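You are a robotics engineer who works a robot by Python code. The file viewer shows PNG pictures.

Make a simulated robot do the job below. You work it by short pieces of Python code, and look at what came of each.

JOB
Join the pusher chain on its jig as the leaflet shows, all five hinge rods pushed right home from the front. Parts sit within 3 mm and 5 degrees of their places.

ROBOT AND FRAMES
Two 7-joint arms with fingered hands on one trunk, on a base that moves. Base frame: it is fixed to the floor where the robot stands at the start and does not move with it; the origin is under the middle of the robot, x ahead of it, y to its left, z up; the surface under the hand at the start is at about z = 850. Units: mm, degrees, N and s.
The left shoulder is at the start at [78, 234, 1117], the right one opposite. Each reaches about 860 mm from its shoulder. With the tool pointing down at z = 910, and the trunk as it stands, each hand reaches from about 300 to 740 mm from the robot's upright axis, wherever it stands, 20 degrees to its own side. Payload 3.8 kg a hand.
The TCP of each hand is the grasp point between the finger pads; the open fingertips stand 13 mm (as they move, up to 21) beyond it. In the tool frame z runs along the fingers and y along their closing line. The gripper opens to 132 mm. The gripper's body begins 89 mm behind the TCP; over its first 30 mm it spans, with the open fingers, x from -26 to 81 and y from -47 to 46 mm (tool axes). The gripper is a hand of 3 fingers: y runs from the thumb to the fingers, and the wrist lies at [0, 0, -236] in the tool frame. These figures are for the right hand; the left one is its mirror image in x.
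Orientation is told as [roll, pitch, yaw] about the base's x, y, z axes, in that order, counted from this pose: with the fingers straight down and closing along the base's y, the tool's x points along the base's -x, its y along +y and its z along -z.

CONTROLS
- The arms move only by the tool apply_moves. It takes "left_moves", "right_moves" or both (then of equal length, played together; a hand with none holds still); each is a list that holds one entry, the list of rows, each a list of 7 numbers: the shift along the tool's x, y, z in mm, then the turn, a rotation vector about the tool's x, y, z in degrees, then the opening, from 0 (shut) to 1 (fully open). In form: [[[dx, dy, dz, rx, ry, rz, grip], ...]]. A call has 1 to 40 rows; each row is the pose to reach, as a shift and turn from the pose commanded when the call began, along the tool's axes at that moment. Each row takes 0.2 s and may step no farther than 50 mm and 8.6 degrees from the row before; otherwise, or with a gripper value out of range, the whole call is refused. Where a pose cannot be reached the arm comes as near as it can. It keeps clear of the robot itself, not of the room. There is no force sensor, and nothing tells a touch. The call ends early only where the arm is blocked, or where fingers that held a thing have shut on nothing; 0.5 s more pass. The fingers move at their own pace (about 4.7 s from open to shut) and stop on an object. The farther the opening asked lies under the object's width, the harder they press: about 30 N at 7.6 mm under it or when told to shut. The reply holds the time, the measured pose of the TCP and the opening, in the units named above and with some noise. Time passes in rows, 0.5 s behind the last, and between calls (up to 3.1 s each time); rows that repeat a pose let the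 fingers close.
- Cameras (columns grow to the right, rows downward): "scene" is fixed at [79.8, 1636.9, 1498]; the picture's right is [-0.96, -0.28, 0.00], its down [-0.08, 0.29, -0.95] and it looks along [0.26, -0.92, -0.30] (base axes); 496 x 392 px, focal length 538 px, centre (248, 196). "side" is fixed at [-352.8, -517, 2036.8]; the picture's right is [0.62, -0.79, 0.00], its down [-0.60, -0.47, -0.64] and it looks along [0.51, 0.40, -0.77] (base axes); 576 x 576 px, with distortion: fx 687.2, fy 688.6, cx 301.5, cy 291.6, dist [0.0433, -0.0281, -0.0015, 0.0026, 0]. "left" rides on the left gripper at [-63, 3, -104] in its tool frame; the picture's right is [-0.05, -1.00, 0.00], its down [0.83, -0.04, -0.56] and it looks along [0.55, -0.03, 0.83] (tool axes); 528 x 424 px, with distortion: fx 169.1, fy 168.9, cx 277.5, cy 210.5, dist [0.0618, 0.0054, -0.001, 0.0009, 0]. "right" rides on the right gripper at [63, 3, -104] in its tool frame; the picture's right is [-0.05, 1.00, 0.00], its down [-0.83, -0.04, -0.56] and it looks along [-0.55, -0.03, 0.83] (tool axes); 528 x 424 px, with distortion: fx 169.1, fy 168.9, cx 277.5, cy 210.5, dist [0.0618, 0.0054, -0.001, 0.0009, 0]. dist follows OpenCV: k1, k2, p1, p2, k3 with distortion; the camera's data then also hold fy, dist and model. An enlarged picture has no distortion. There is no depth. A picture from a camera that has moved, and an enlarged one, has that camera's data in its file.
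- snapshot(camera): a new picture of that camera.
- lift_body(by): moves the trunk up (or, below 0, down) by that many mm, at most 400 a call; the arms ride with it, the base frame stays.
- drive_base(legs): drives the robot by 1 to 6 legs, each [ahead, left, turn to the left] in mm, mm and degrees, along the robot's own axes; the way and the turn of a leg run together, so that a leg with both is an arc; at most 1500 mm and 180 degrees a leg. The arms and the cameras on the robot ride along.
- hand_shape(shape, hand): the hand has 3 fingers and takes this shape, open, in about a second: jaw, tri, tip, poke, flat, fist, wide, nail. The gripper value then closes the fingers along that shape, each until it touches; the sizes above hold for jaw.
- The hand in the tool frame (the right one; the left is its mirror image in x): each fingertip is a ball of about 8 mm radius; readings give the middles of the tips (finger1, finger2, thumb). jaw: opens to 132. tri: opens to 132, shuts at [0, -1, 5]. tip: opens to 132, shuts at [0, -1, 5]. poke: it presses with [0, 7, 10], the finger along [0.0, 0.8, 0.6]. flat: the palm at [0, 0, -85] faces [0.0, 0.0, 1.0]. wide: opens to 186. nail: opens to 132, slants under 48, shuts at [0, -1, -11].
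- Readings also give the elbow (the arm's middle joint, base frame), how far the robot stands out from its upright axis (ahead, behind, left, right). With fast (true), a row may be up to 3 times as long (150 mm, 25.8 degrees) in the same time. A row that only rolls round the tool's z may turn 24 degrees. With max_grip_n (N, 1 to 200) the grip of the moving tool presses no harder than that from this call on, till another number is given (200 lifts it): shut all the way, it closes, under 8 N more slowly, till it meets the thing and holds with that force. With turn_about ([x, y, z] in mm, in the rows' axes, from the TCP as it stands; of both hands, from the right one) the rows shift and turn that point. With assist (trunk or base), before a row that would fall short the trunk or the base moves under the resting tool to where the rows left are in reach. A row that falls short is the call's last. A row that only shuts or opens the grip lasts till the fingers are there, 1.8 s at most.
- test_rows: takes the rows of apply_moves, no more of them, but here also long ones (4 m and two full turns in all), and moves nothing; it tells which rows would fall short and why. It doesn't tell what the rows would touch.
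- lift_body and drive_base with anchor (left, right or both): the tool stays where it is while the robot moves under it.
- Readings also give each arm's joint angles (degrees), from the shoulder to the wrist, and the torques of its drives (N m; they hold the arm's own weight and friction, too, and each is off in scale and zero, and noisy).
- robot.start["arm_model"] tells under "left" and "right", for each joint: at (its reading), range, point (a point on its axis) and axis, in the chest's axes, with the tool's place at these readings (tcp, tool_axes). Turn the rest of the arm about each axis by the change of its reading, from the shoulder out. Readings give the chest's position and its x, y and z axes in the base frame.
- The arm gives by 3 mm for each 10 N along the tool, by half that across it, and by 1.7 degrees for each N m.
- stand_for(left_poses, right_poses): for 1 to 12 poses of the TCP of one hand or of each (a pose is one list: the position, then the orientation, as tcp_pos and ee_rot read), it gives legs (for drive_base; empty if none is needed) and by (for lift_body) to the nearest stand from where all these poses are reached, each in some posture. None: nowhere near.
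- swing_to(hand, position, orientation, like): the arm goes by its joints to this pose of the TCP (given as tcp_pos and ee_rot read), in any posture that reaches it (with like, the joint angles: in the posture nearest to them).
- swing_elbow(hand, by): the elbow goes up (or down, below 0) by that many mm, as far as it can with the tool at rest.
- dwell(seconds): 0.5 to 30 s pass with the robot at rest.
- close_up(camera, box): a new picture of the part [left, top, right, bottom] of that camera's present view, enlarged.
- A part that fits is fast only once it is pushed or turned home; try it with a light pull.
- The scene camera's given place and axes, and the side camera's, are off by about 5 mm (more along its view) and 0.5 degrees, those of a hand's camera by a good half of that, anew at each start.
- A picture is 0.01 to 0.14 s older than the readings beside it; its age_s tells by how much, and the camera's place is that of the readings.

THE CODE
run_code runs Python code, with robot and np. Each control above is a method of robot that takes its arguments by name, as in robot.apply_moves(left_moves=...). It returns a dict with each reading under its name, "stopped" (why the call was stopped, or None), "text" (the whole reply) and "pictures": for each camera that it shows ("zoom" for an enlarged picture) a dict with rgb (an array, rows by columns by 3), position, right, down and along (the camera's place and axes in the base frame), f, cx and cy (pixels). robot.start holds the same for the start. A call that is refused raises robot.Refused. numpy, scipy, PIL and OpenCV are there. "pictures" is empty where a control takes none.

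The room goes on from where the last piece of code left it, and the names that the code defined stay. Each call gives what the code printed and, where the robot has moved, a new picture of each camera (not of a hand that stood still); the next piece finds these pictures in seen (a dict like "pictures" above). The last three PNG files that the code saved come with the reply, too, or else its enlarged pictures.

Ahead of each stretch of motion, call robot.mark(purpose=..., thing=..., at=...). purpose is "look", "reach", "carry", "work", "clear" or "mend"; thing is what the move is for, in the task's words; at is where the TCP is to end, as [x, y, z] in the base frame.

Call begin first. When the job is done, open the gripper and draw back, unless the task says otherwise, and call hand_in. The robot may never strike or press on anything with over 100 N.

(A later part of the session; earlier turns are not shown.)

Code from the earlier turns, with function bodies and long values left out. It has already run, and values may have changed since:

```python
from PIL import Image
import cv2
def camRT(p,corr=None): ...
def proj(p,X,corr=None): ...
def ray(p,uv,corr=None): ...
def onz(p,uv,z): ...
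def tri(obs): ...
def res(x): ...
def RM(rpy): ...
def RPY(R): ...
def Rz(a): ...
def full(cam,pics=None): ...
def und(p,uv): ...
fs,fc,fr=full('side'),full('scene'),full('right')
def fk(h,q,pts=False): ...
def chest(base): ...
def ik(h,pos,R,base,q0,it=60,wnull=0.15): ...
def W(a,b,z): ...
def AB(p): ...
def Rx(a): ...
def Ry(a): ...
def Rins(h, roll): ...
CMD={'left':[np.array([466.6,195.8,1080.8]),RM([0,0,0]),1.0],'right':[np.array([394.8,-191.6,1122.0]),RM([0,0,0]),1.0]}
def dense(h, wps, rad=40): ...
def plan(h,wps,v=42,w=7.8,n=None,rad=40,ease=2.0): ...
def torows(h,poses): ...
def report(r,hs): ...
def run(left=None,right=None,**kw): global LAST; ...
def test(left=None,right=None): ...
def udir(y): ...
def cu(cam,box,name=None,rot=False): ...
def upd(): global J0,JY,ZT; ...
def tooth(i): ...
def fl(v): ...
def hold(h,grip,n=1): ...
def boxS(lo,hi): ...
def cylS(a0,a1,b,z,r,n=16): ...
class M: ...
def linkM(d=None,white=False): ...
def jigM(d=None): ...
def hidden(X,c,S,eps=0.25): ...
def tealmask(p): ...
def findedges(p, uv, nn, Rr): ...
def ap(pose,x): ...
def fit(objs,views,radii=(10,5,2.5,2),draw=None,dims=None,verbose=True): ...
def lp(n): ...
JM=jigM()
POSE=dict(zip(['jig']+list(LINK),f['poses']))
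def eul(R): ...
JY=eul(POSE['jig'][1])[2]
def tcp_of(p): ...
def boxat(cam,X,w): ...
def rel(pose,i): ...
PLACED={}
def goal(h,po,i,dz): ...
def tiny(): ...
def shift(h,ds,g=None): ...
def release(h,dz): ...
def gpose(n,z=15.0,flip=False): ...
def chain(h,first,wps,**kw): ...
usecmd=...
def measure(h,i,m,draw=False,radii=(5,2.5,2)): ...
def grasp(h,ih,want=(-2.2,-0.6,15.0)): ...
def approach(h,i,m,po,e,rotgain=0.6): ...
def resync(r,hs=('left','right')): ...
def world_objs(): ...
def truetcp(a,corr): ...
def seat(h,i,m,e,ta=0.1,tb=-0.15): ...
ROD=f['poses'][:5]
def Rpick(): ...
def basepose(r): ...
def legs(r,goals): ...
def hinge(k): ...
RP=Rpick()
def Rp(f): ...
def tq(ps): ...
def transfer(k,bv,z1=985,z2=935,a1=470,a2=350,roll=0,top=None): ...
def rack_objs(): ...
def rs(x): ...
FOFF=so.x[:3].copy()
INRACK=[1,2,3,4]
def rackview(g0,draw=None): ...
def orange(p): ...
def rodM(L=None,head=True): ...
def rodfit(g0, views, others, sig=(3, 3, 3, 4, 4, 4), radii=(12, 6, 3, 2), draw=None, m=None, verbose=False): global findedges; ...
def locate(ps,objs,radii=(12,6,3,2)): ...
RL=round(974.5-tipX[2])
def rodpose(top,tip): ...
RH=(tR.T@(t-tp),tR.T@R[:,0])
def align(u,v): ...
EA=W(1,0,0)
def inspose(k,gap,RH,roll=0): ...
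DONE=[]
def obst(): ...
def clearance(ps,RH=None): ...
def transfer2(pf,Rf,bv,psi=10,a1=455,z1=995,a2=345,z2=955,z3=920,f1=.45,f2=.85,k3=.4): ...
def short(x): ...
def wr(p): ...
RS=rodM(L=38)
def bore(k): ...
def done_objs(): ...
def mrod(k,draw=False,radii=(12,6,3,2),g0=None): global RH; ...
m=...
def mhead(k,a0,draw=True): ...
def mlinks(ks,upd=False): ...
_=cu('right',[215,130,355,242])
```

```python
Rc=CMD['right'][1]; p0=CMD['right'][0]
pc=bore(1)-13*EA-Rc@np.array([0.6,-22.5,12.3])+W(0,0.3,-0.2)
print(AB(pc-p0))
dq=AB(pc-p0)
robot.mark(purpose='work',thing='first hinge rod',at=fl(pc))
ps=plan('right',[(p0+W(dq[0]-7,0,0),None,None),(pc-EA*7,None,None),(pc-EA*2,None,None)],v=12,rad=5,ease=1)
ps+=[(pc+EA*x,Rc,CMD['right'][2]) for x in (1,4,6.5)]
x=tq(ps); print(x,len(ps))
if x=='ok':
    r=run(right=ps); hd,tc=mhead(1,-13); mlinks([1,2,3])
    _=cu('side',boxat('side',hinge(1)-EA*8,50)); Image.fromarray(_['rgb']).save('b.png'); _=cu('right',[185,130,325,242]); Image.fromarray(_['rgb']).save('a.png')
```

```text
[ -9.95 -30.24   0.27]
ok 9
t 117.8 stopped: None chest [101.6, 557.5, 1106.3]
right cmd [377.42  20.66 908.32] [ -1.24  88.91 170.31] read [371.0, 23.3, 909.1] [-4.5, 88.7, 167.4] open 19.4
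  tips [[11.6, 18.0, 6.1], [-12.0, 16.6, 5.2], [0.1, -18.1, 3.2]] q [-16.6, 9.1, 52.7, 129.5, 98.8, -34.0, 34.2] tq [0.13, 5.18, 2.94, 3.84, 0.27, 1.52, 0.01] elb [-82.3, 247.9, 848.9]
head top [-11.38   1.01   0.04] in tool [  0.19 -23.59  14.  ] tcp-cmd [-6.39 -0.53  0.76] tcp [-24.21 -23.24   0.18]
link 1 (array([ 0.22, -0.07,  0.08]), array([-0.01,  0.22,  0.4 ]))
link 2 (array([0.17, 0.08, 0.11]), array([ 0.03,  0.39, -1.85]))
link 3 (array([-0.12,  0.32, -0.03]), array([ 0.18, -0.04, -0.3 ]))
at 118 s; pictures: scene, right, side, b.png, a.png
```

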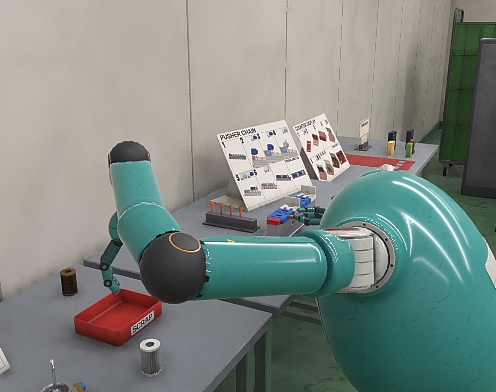

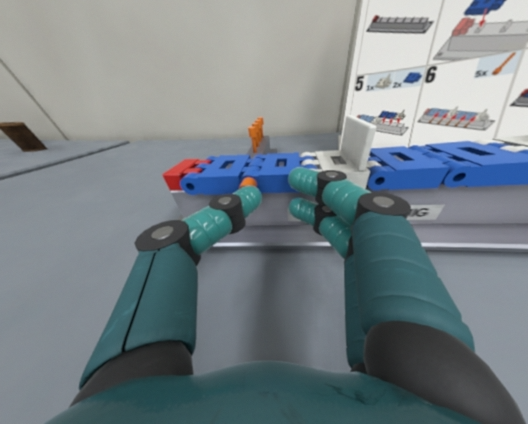

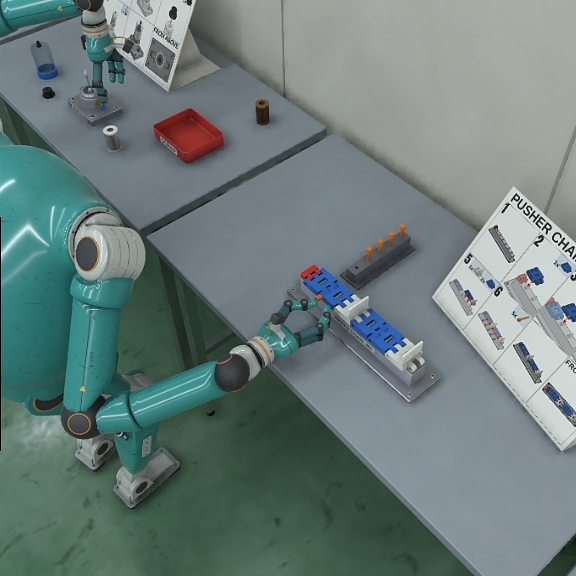

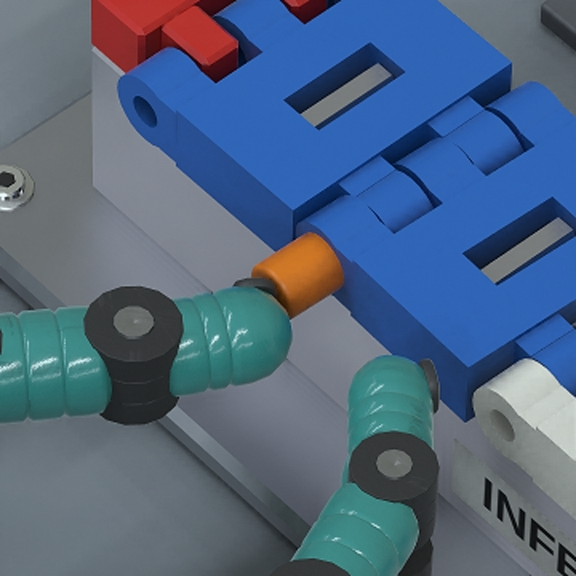

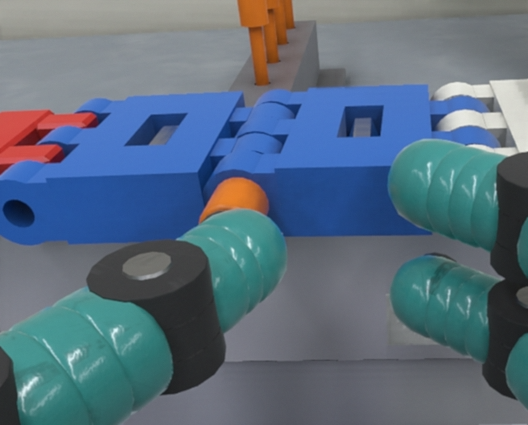

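```python
p0=CMD['right'][0]
pg=bore(1)+W(-12.3,0.8,0)-Rc@(np.array([0,3.9,2.3])+FOFF)+W(0,0.3,-0.2)
print(AB(pg-p0))
ps=plan('right',[(p0-EA*11,None,None),(pg+EA*(AB(p0-pg)[0]-11),None,None),(pg,None,None)],v=12,rad=5,ease=1)
x=tq(ps); print(x,len(ps))
if x=='ok':
    r=run(right=ps); hd,tc=mhead(1,-12.5); mlinks([1,2,3],upd=True)
    _=cu('side',boxat('side',hinge(1)+EA*18,45),'b')
```

```text
[ 3.79 26.09 -0.64]
ok 6
t 119.3 stopped: None chest [103.2, 556.8, 1107.3]
right cmd [386.09  45.56 907.68] [ -1.24  88.91 170.31] read [386.0, 46.9, 908.5] [-4.6, 88.8, 166.9] open 18.0
  tips [[12.0, 16.6, 5.2], [-12.0, 16.6, 5.2], [0.1, -19.1, 3.8]] q [-16.5, 7.5, 48.7, 133.2, 91.3, -31.0, 38.8] tq [-3.33, 2.87, 2.59, 4.62, 0.22, 0.54, 0.1] elb [-78.5, 259.0, 846.0]
head top [-12.08   0.7   -0.02] in tool [0.72 1.65 2.1 ] tcp-cmd [-0.22 -1.12  0.52] tcp [-14.25   2.26  -0.7 ]
link 1 (array([ 0.21, -0.01,  0.02]), array([0.02, 0.01, 0.29]))
link 2 (array([0.14, 0.09, 0.06]), array([ 0.04,  0.15, -1.64]))
link 3 (array([-0.14,  0.32, -0.01]), array([ 0.22,  0.01, -0.27]))
at 119 s; pictures: scene, right, side, b.png
```

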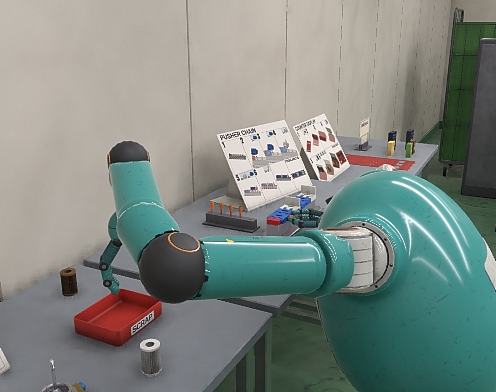

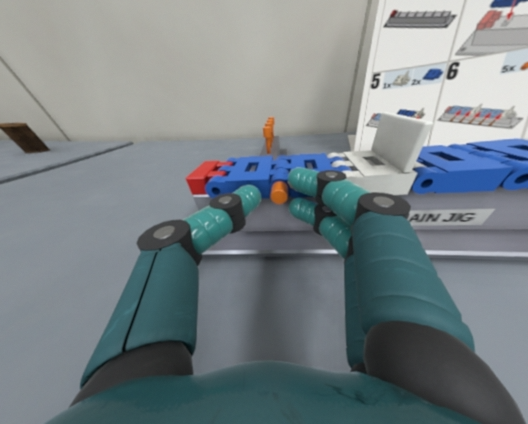

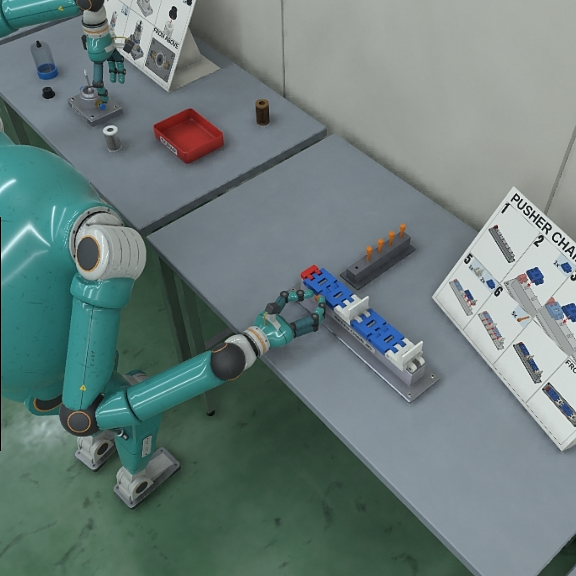

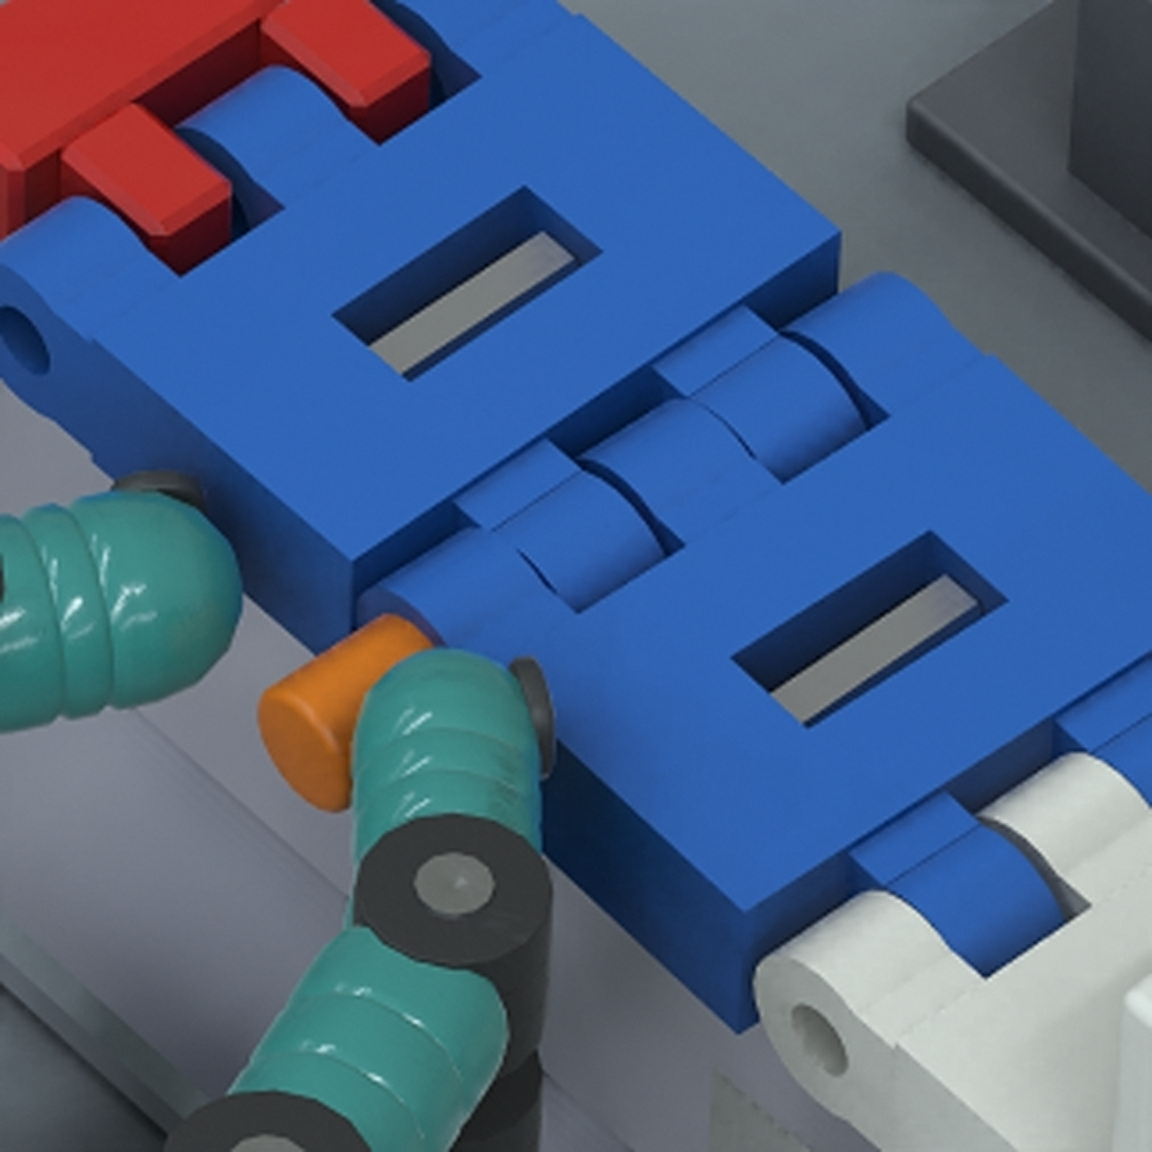

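```python
r=run(right=shift('right',[(0.5,0.6,-0.2)],g=1.5/132)+shift('right',[(0.5,0.6,-0.2)],g=1.5/132))
hd,tc=mhead(1,-13)
_=cu('right',[235,150,325,222]); Image.fromarray(_['rgb']).save('a.png')
r=run(right=shift('right',[(-1.5,0,0),(-3.2,0,0)]))
hd,tc=mhead(1,-14); mlinks([1,2,3])
_=cu('right',[235,150,325,222]); Image.fromarray(_['rgb']).save('c.png')
```

```text
t 121.0 stopped: None chest [103.5, 557.3, 1107.3]
right cmd [386.7   46.06 907.48] [ -1.24  88.91 170.31] read [388.7, 48.5, 907.8] [-7.3, 88.9, 164.4] open 0.0
  tips [[12.0, 1.1, 2.0], [-12.0, 2.2, 2.2], [-0.7, -4.5, 1.5]] q [-16.4, 7.6, 48.4, 133.4, 91.0, -31.0, 39.2] tq [-3.58, 2.75, 4.79, 3.18, -0.06, 1.35, -0.02] elb [-80.2, 256.7, 844.5]
head top [-14.99  -1.72  -0.  ] in tool [ 0.3   6.62 -1.66] tcp-cmd [0.74 1.43 1.09] tcp [-13.59   4.95  -0.33]
t 121.8 stopped: None chest [103.4, 557.3, 1107.3]
right cmd [383.56  46.67 907.48] [ -1.24  88.91 170.31] read [384.8, 51.6, 908.3] [-6.3, 88.9, 165.4] open 0.0
  tips [[12.0, 1.1, 2.0], [-12.0, 2.2, 2.2], [-0.7, -4.5, 1.5]] q [-16.8, 7.1, 48.6, 133.5, 92.0, -31.2, 38.1] tq [-4.52, 2.27, 4.52, 3.52, 0.07, 1.02, 0.02] elb [-81.5, 257.5, 845.3]
head top [-15.65  -1.9   -0.  ] in tool [0.81 6.9  1.16] tcp-cmd [0.42 1.43 0.63] tcp [-17.11   4.95  -0.79]
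link 1 (array([-0.33, -0.02,  0.02]), array([0.02, 0.01, 0.81]))
link 2 (array([ 0.17,  0.08, -0.01]), array([-0.06, -0.01,  1.68]))
link 3 (array([0.06, 0.28, 0.01]), array([ 0.19,  0.02, -0.68]))
at 122 s; pictures: scene, right, side, a.png, b.png, c.png
```

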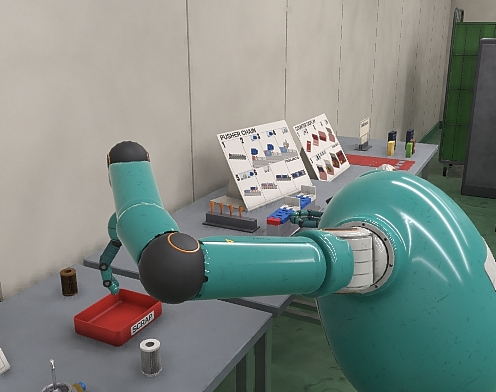

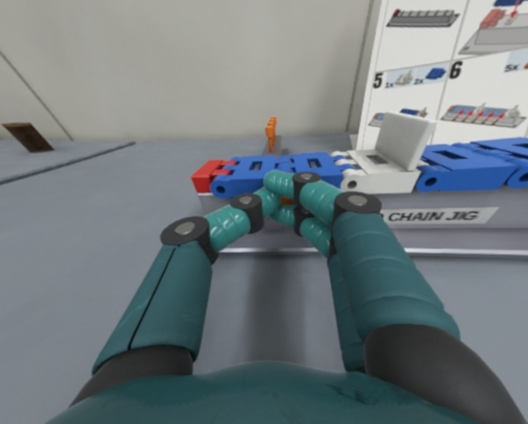

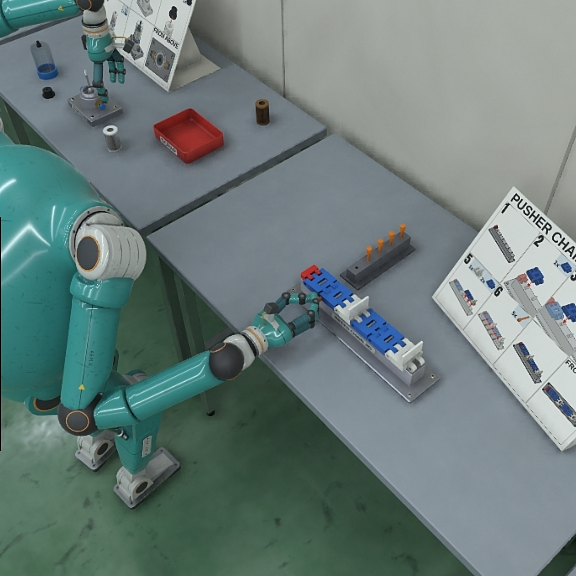

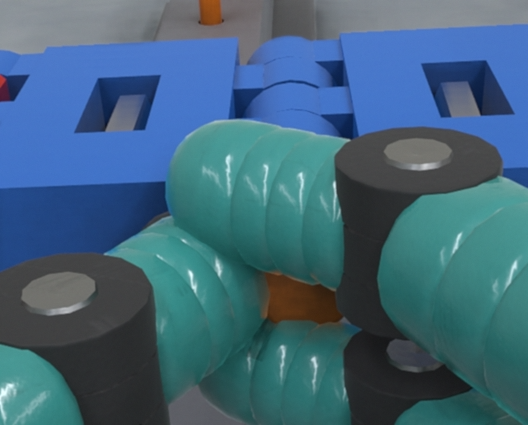

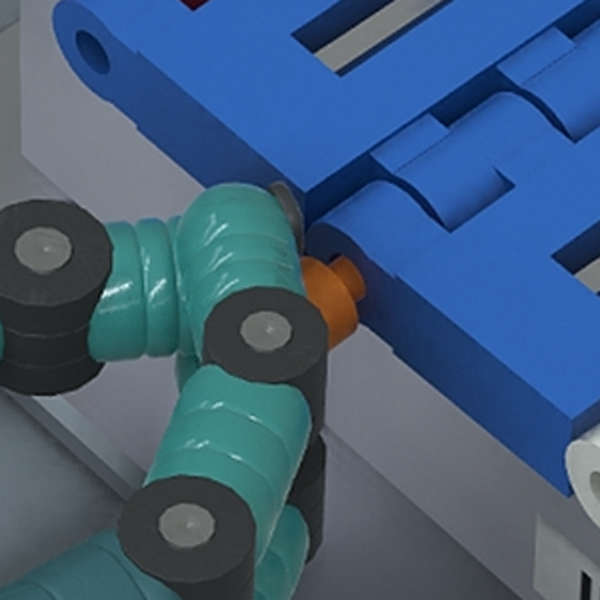

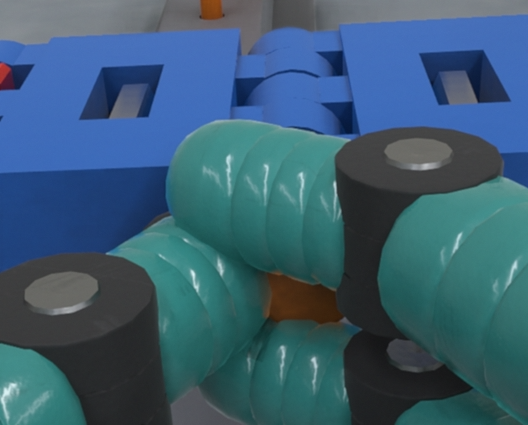

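```python
def thumbpress(k,off,over=7.0):
    Rc=CMD['right'][1]; p0=CMD['right'][0]
    pc=hinge(k)-12.6*EA-Rc@np.array([0.6,-22.8,12.3])-W(*off)
    dq=AB(pc-p0)
    ps=plan('right',[(p0+W(dq[0]-9,0,0),None,None),(pc-EA*9,None,None),(pc-EA*3,None,None)],v=13,rad=5,ease=1)
    ps+=[(pc+EA*x,Rc,CMD['right'][2]) for x in (0.5,4,over)]
    x=tq(ps); print(x,len(ps))
    if x=='ok':
        robot.mark(purpose='work',thing='hinge rod %d'%k,at=fl(pc))
        r=run(right=ps); mhead(k,-12.3); mlinks([i for i in (k-1,k,k+1,k+2) if 1<=i<=6])
        return True
robot.mark(purpose='mend',thing='first hinge rod',at=fl(CMD['right'][0]+W(1.5,2,0)))
r=run(right=shift('right',[(1.5,2,0)])+shift('right',[(1.5,2,0)],g=20/132))
hd,tc=mhead(1,-16)
if hd[0]>-19.5 and r['right_opening']>17: thumbpress(1,(-0.2,-0.6,0.5),over=8)
```

```text
t 123.3 stopped: None chest [103.4, 557.0, 1107.3]
right cmd [385.41  48.34 907.48] [ -1.24  88.91 170.31] read [386.9, 51.2, 905.7] [-5.3, 88.8, 166.1] open 22.6
  tips [[12.3, 20.4, 6.4], [-13.2, 21.3, 5.3], [-0.1, -19.1, 3.9]] q [-16.7, 7.0, 48.3, 133.6, 91.3, -30.9, 38.4] tq [-3.03, 2.95, 2.94, 4.45, 0.13, 0.55, 0.1] elb [-78.8, 261.2, 844.1]
head top [-17.42  -0.57  -0.04] in tool [ 1.95  5.89 -1.72] tcp-cmd [ 0.1  -0.16 -0.63] tcp [-15.94   5.36  -2.05]
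ok 8
t 125.2 stopped: None chest [101.9, 557.4, 1107.0]
right cmd [379.43  20.38 908.02] [ -1.24  88.91 170.31] read [371.1, 23.2, 907.7] [-3.7, 88.8, 168.3] open 22.7
  tips [[12.2, 18.1, 4.9], [-11.6, 18.6, 5.4], [0.5, -19.3, 2.0]] q [-16.8, 9.5, 52.3, 129.1, 99.6, -33.6, 33.5] tq [0.83, 5.65, 2.75, 3.56, -0.03, 1.55, -0.02] elb [-82.5, 245.5, 850.6]
head top [-10.78   0.28   0.05] in tool [  0.79 -23.16  15.28] tcp-cmd [-8.24 -0.58  0.49] tcp [-24.84 -23.64  -0.39]
link 1 (array([ 0.25, -0.13,  0.05]), array([0.04, 0.14, 0.23]))
link 2 (array([0.18, 0.07, 0.08]), array([ 0.03,  0.29, -1.81]))
link 3 (array([-0.1 ,  0.36, -0.03]), array([ 0.17, -0.05, -0.34]))
at 125 s; pictures: scene, right, side, b.png
```

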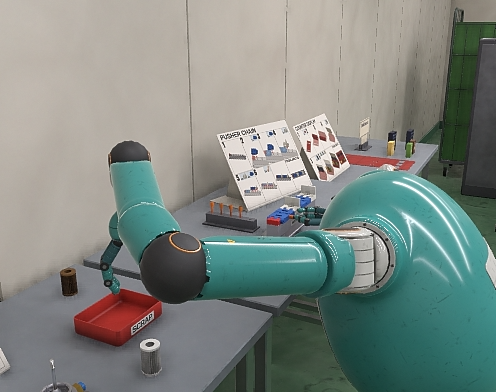

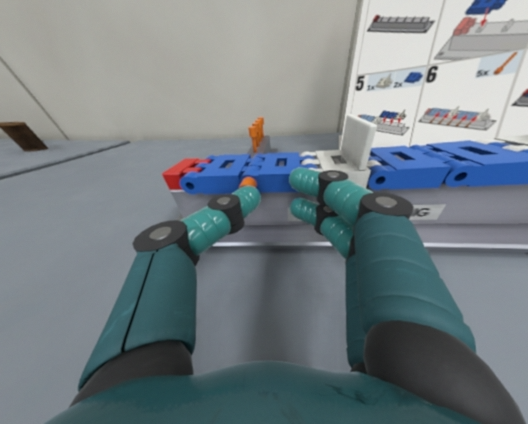

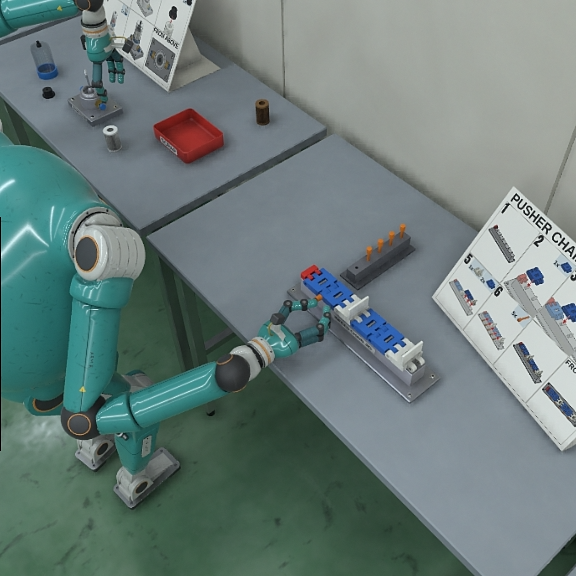

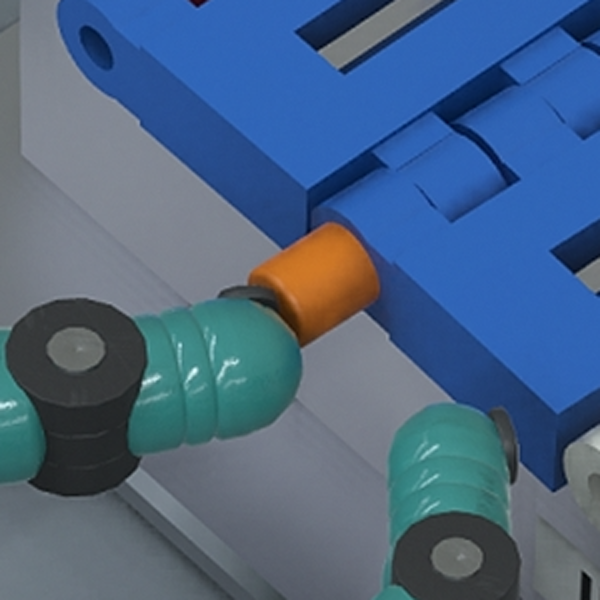

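```python
DONE.append(1)
def back1(k):
    p0=CMD['right'][0]; q=AB(p0)
    return [(p0-EA*20+[0,0,2],None,None),(W(385,min(q[1],100)*.7+30,985),Rz(12)@Rp(.52),None)]
ps=plan('right',back1(1),rad=12,v=26,w=7); x=tq(ps); print(x,len(ps),clearance(ps),wr(ps[-1]))
g=ROD[1][0]-RP@np.array([0,5.0,0.0])
print(tq(chain('right',ps,[(g+[0,0,45],RP,None),(g,None,None)],rad=25,v=30,w=7)))
if x=='ok':
    robot.mark(purpose='reach',thing='second hinge rod',at=fl(g))
    r=run(right=ps); print('elbow',AB(r['right_elbow']))
    s=cu('side',boxat('side',hinge(1),70)); c=cu('scene',boxat('scene',hinge(1),70))
    f=rodfit((bore(1)-EA*13,Rz(JY)),[s,c],world_objs(),sig=(3,3,1,0,0,0),radii=(8,4,2)); print(AB(f['poses'][0][0]-bore(1)))
    mlinks([1,2,3],upd=True); print(AB(f['poses'][0][0]-bore(1)))
    Image.fromarray(s['rgb']).save('b.png')
```

```text
ok 9 [1, 3, 7, 9, 14, 19, 28, 33, 37] [ 217.   59. 1147.]
ok
t 127.3 stopped: None chest [104.7, 556.9, 1107.5]
right cmd [395.92  19.64 985.  ] [   0.     46.8  -178.94] read [395.8, 20.6, 985.1] [-0.5, 46.8, -179.5] open 20.0
  tips [[12.2, 18.1, 4.9], [-11.6, 18.6, 5.4], [-0.3, -19.3, 3.9]] q [-33.8, 58.0, 72.0, 128.7, 90.0, -62.8, 90.4] tq [-2.54, 5.06, 6.15, 0.88, -0.32, 0.57, 0.06] elb [-58.7, 41.5, 1047.3]
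elbow [ -65.51   29.61 1047.3 ]
[-12.94   0.1   -0.18]
link 1 (array([ 0.06, -0.01,  0.12]), array([-0.28,  0.05, -0.08]))
link 2 (array([ 0.13, -0.03, -0.02]), array([-0.24,  0.03, -1.61]))
link 3 (array([-0.13,  0.36, -0.02]), array([ 0.2 , -0.01, -0.33]))
[-12.9    0.03  -0.18]
at 127 s; pictures: scene, right, side, b.png
```

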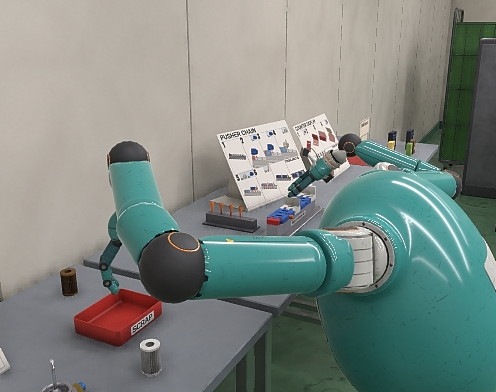

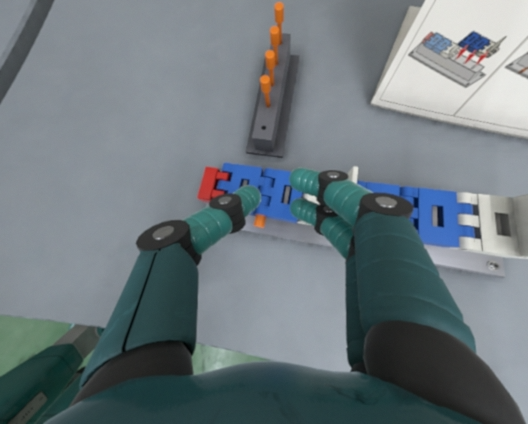

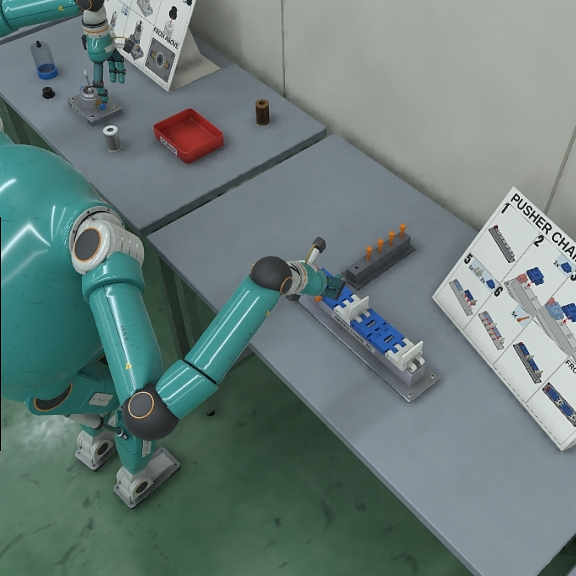

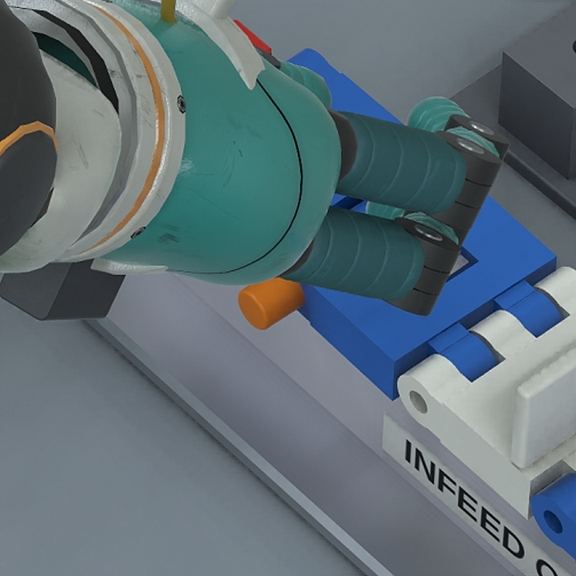

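```python
def atrack(i):
    a=usecmd(cu('right',[200,130,360,258]));b=usecmd(cu('right',[150,0,400,200])); d_=usecmd(cu('right',[220,200,400,344]))
    s=cu('side',boxat('side',ROD[i][0]-[0,0,15],90)); c=cu('scene',boxat('scene',ROD[i][0]-[0,0,15],83))
    objs=[dict(m=RS,pose=ROD[j],sig=[.7,.7,.2,1,1,0]) for j in INRACK]+world_objs()+done_objs()
    f=fit(objs,[([a,b,d_],[3,3,3,.15,.15,.15]),([s],None),([c],None)],radii=(16,8,4,2),verbose=False,draw=[(a,'a')])
    for n,j in enumerate(INRACK): ROD[j]=f['poses'][n]
    tp,tR=truetcp(a,f['corr'][0]); cur=tR.T@(ROD[i][0]-tp); print('rod',AB(ROD[i][0]),'in tool',cur,'tcp-cmd',AB(tp-CMD['right'][0]))
    Image.open('a.png').resize((528,425)).save('a.png')
    return cur
WANT=np.array([0.7,4.9,0.0])
def pick(i,cur):
    global RH
    p_=CMD['right'][0]+RP@(cur-WANT)
    r=run(right=[(p_,RP,15/132),(p_,RP,0.0)],max_grip_n=20)
    robot.mark(purpose='carry',thing='hinge rod %d'%(i+1),at=fl(hinge(i+1)-W(76,0,0)))
    r=run(right=plan('right',[(p_+[0,0,48],None,None)],v=16))
    INRACK.remove(i)
    a=usecmd(cu('right',[225,120,345,216])); b=usecmd(cu('right',[150,0,400,200])); d_=usecmd(cu('right',[220,200,400,344])); e_=usecmd(cu('right',[380,190,528,310]))
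    g=CMD['right'][0]-[0,0,30]; s=cu('side',boxat('side',g,70)); c=cu('scene',boxat('scene',g,60))
    tp,tR=locate([a,b,d_,e_],rack_objs()+world_objs()+done_objs())
    top=tp+tR@np.array([.6,7.4,-2.2])
    f=rodfit(rodpose(top,top+tR[:,2]*RL),[a,s,c],rack_objs(),sig=(1.5,1.5,3,4,4,4),radii=(25,12,6,3,2),draw=[(s,'b')],verbose=True)
    Image.open('b.png').resize((576,576)).save('b.png')
    t,R=f['poses'][0]; RH=(tR.T@(t-tp),tR.T@R[:,0]); print('in tool',RH[0],RH[1]*57.3,'tip z',(t+R[:,0]*RL)[2],'tcp-cmd',AB(tp-CMD['right'][0]))
g=ROD[1][0]-RP@(WANT+[0,-1.5,1.5])+W(1.2,1.0,0)
ps=plan('right',[(g+[0,0,45],RP,22/132),(g,None,None)],rad=25,v=30,w=7); x=tq(ps); print(x,clearance(ps))
if x=='ok':
    r=run(right=ps); cur=atrack(1)
    if np.linalg.norm(cur-WANT)<5: pick(1,cur)
```

```text
ok [39, 41, 45, 44, 44, 52, 40, 32, 15, -5, -8]
t 130.0 stopped: None chest [103.4, 556.4, 1107.7]
right cmd [568.56  36.4  926.14] [  0.     0.   169.06] read [568.4, 39.2, 925.5] [-0.2, 0.1, 169.3] open 22.0
  tips [[12.0, 19.0, 4.7], [-12.6, 19.7, 4.8], [-0.6, -19.7, 3.5]] q [-48.9, 130.8, 56.1, 69.2, 119.5, -76.5, 101.1] tq [10.6, 0.03, 4.76, -2.21, -0.13, 0.0, -0.02] elb [273.6, 63.3, 1215.1]
rod [550.68 139.26 924.54] in tool [1.68 4.34 1.72] tcp-cmd [-2.33 -0.01  0.14]
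t 132.3 stopped: None chest [103.3, 556.5, 1107.7]
right cmd [569.63  36.76 924.42] [  0.     0.   169.06] read [570.7, 39.4, 923.4] [-0.2, 0.2, 169.3] open 0.0
  tips [[12.3, 1.8, 2.6], [-11.8, 2.6, 3.3], [0.9, -3.7, 2.3]] q [-49.3, 131.2, 56.1, 68.7, 119.9, -76.2, 100.8] tq [10.94, -1.14, 4.18, -1.92, -0.65, -0.21, 0.05] elb [276.9, 67.5, 1215.8]
t 133.7 stopped: None chest [103.4, 556.3, 1107.7]
right cmd [569.63  36.76 972.42] [  0.     0.   169.06] read [570.6, 39.0, 971.7] [-0.2, 0.2, 169.3] open 0.0
  tips [[12.3, 1.8, 2.6], [-11.8, 2.6, 3.3], [0.6, -2.7, 2.2]] q [-43.8, 130.8, 56.5, 66.5, 119.4, -83.0, 100.3] tq [11.04, 0.87, 5.19, -1.95, -0.13, -0.24, -0.02] elb [269.0, 66.4, 1229.0]
fit: [('ri', 0, 5, 17, 1.76), ('si', 0, 81, 83, 0.22), ('sc', 0, 90, 91, 0.16)]
in tool [ 0.78  9.19 -1.84] [-1.84 -0.29 57.27] tip z 905.8685463350961 tcp-cmd [-1.75 -0.98 -0.39]
at 134 s; pictures: scene, right, side, a.png, b.png
```

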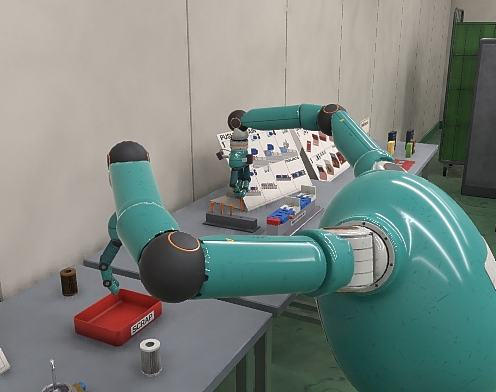

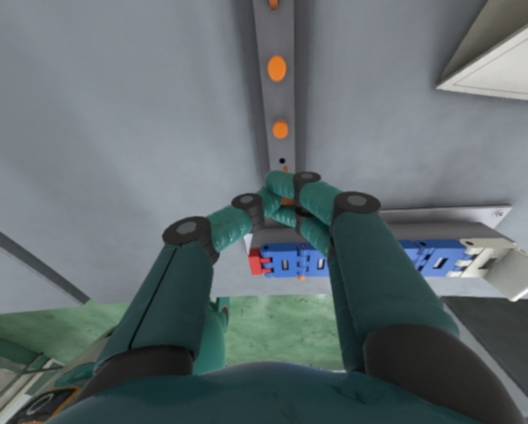

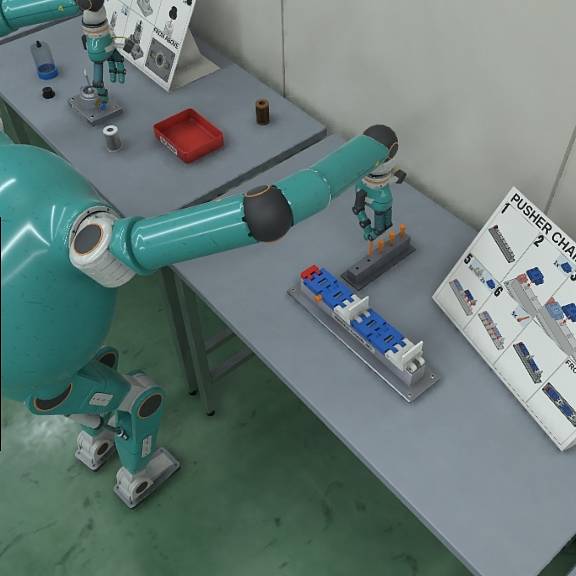

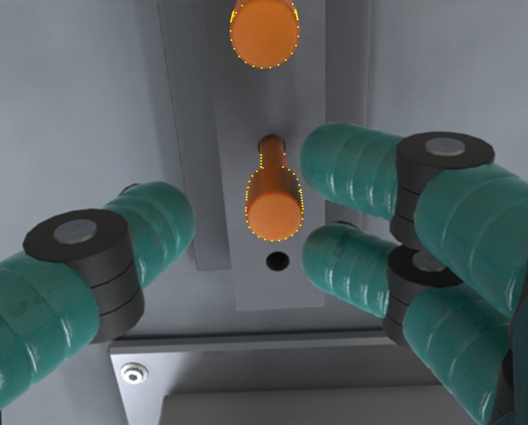

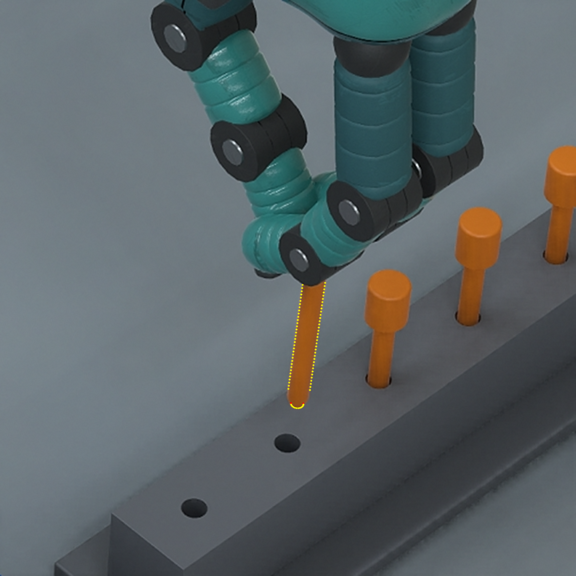

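```python
def carry(k):
    global m,r
    pf,Rf=inspose(k,11,(RH[0],RH[1])); pf=pf+W(0.3,0.9,0); q=AB(pf)
    for db,psi,kw in [(0,8,{}),(-10,12,{}),(15,14,{}),(0,0,{}),(30,8,{}),(0,18,{}),(0,8,dict(a1=500)),(30,14,dict(a1=500)),(60,14,dict(a1=500)),(60,0,dict(a1=500))]:
        kw=dict(dict(z1=1005,z2=962),**kw)
        ps=plan('right',transfer2(pf,Rf,q[1]+db,psi,**kw),rad=25,v=28,w=7,ease=3); x=tq(ps+[(pf+EA*d,Rf,0.) for d in (5,12,20,30,40,50,60,66)]); cl=clearance(ps,RH)
        print(db,psi,len(ps),x,cl)
        if x=='ok' and min(cl)>=5 and min(cl[:-5])>=10:
            r=run(right=ps); m=mrod(k); return True
carry(2)
```

```text
0 8 17 ok [18, 19, 23, 29, 38, 49, 54, 48, 39, 29, 21, 21, 23, 12, 8, 8, 9]
t 137.5 stopped: None chest [103.5, 556.3, 1107.4]
right cmd [316.19  15.08 908.17] [-179.85   88.16  -11.08] read [316.8, 16.3, 908.9] [-169.1, 88.0, -0.1] open 0.0
  tips [[11.7, 2.9, 4.2], [-11.7, 3.8, 3.5], [0.0, -3.6, 1.2]] q [-16.5, -1.1, 61.4, 128.5, 110.7, -42.2, 21.9] tq [-4.93, 2.83, 2.94, 4.36, 0.43, 0.19, 0.08] elb [-82.8, 299.8, 842.7]
tip [-10.49  -0.61   0.63] head [-78.49  -0.64   0.55] ang [0.03 0.07] | in tool [ 0.78  9.19 -1.84] [-1.84 -0.29] | tcp-cmd [ 0.23 -0.9   0.57]
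at 138 s; pictures: scene, right, side, b.png
```

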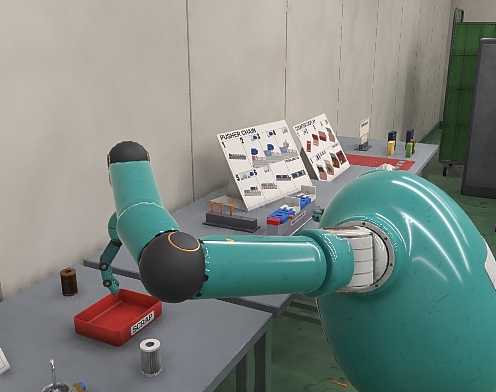

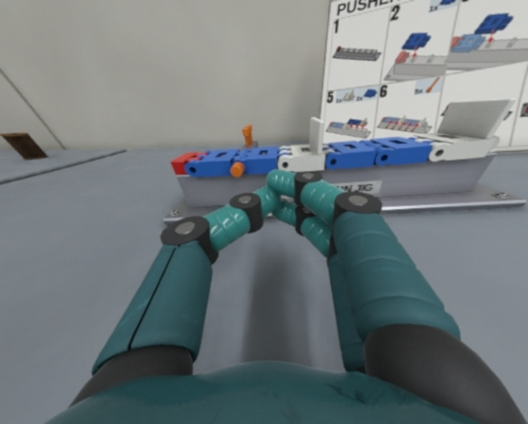

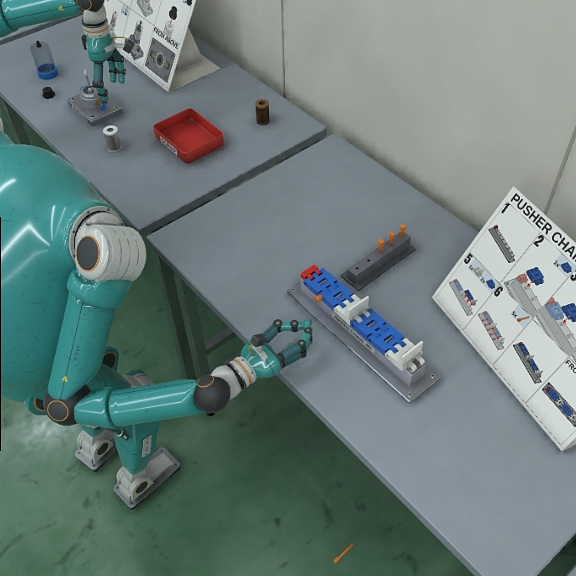

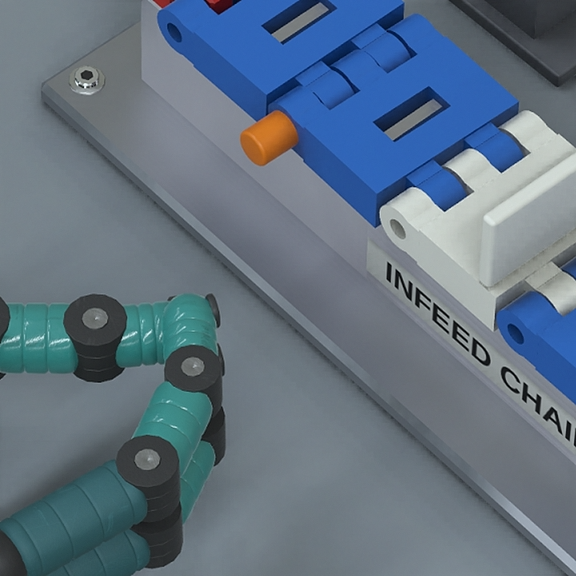

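```python
print(r['text'][-400:])
ps_=robot.snapshot(camera='side')['pictures']['side']; pc_=robot.snapshot(camera='scene')['pictures']['scene']
print('earlier',tri([(fs,und(fs,(343,553))),(fc,und(fc,(337,382)))]))
for nm,p in (('side',ps_),('scene',pc_)):
    O=orange(p).astype(np.uint8); n,lab,st,ce=cv2.connectedComponentsWithStats(O); print(nm,[(ce[i].round(0).tolist(),int(st[i,4])) for i in range(1,n) if st[i,4]>8 and ce[i][1]>300])
Image.fromarray(ps_['rgb']).save('a.png'); Image.fromarray(pc_['rgb']).save('b.png')
Image.fromarray(robot.snapshot(camera='left')['pictures']['left']['rgb']).save('c.png')
```

```text
: [-4.93, 2.83, 2.94, 4.36, 0.43, 0.19, 0.08]
right_elbow: [-82.8, 299.8, 842.7]
right joints allow a turn about the tool's z of: [190.0, -110.0]
trunk travel left (down, up): [-406.0, 76.0]
robot x, y, heading: [75.2, 554.9, -1.9]
stands out: [524.0, 280.0, 557.0, 574.0]
chest position: [103.5, 556.3, 1107.4]
chest axes: [[0.9203, -0.0288, -0.3902], [0.0312, 0.9995, 0.0], [0.39, -0.0122, 0.9207]]
earlier [ 234.77 -181.75  155.96]
side []
scene [([119.0, 311.0], 1306), ([90.0, 326.0], 33), ([105.0, 339.0], 9)]
at 141 s; pictures: a.png, b.png, c.png
```

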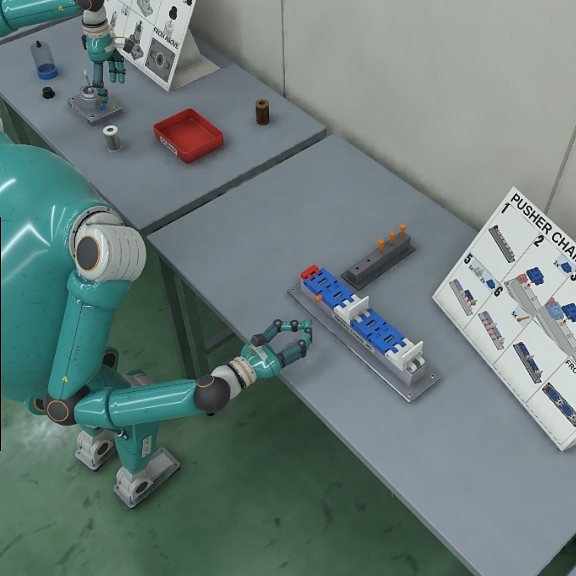

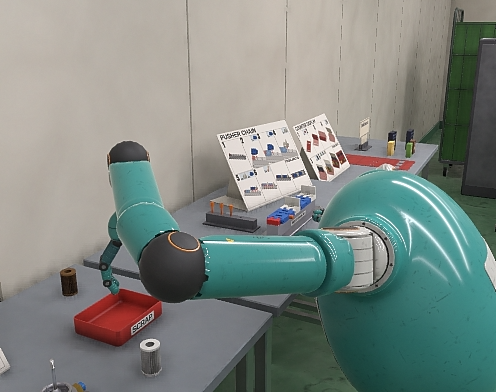

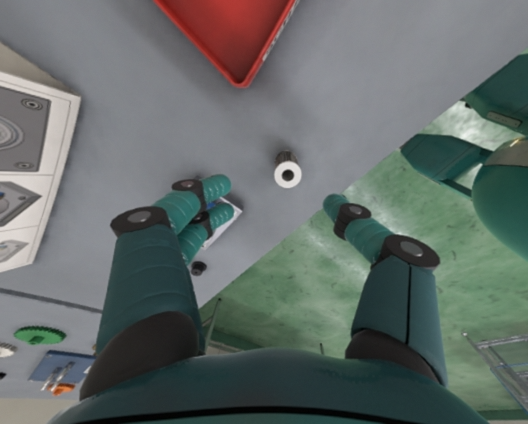

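```python
s=cu('side',[360,460,430,530],'a')
X=onz(fs,und(fs,(393,496)),5); print(X,AB(X)); print(proj(fc,X)/2)
c=cu('scene',[230,290,360,392],'b')
_=robot.snapshot(camera='left')['pictures']['left']; _['cam']='left'; print(proj(_,X)/2)
print(robot.stand_for(right_poses=[[float(X[0]),float(X[1]),15,0,0,0]])['text'])
print(robot.stand_for(left_poses=[[float(X[0]),float(X[1]),15,0,0,0]])['text'])
print(robot.stand_for(right_poses=[[float(X[0]),float(X[1]),15,*map(float,RPY(Rp(.4)))]])['text'])
```

```text
[ 509.72 -173.02    5.  ] [533.28 -73.18   5.  ]
[[269.64 403.61]]
[[ 448.51 -200.95]]
legs: [[75.0, -375.0, 0.0], [0.0, 0.0, 30.0]]
by: -400.0
legs: [[0.0, -750.0, 0.0], [0.0, 0.0, -30.0]]
by: -400.0
legs: [[0.0, -450.0, 0.0], [0.0, 0.0, 15.0]]
by: -400.0
at 144 s; pictures: scene, side, a.png, b.png
```

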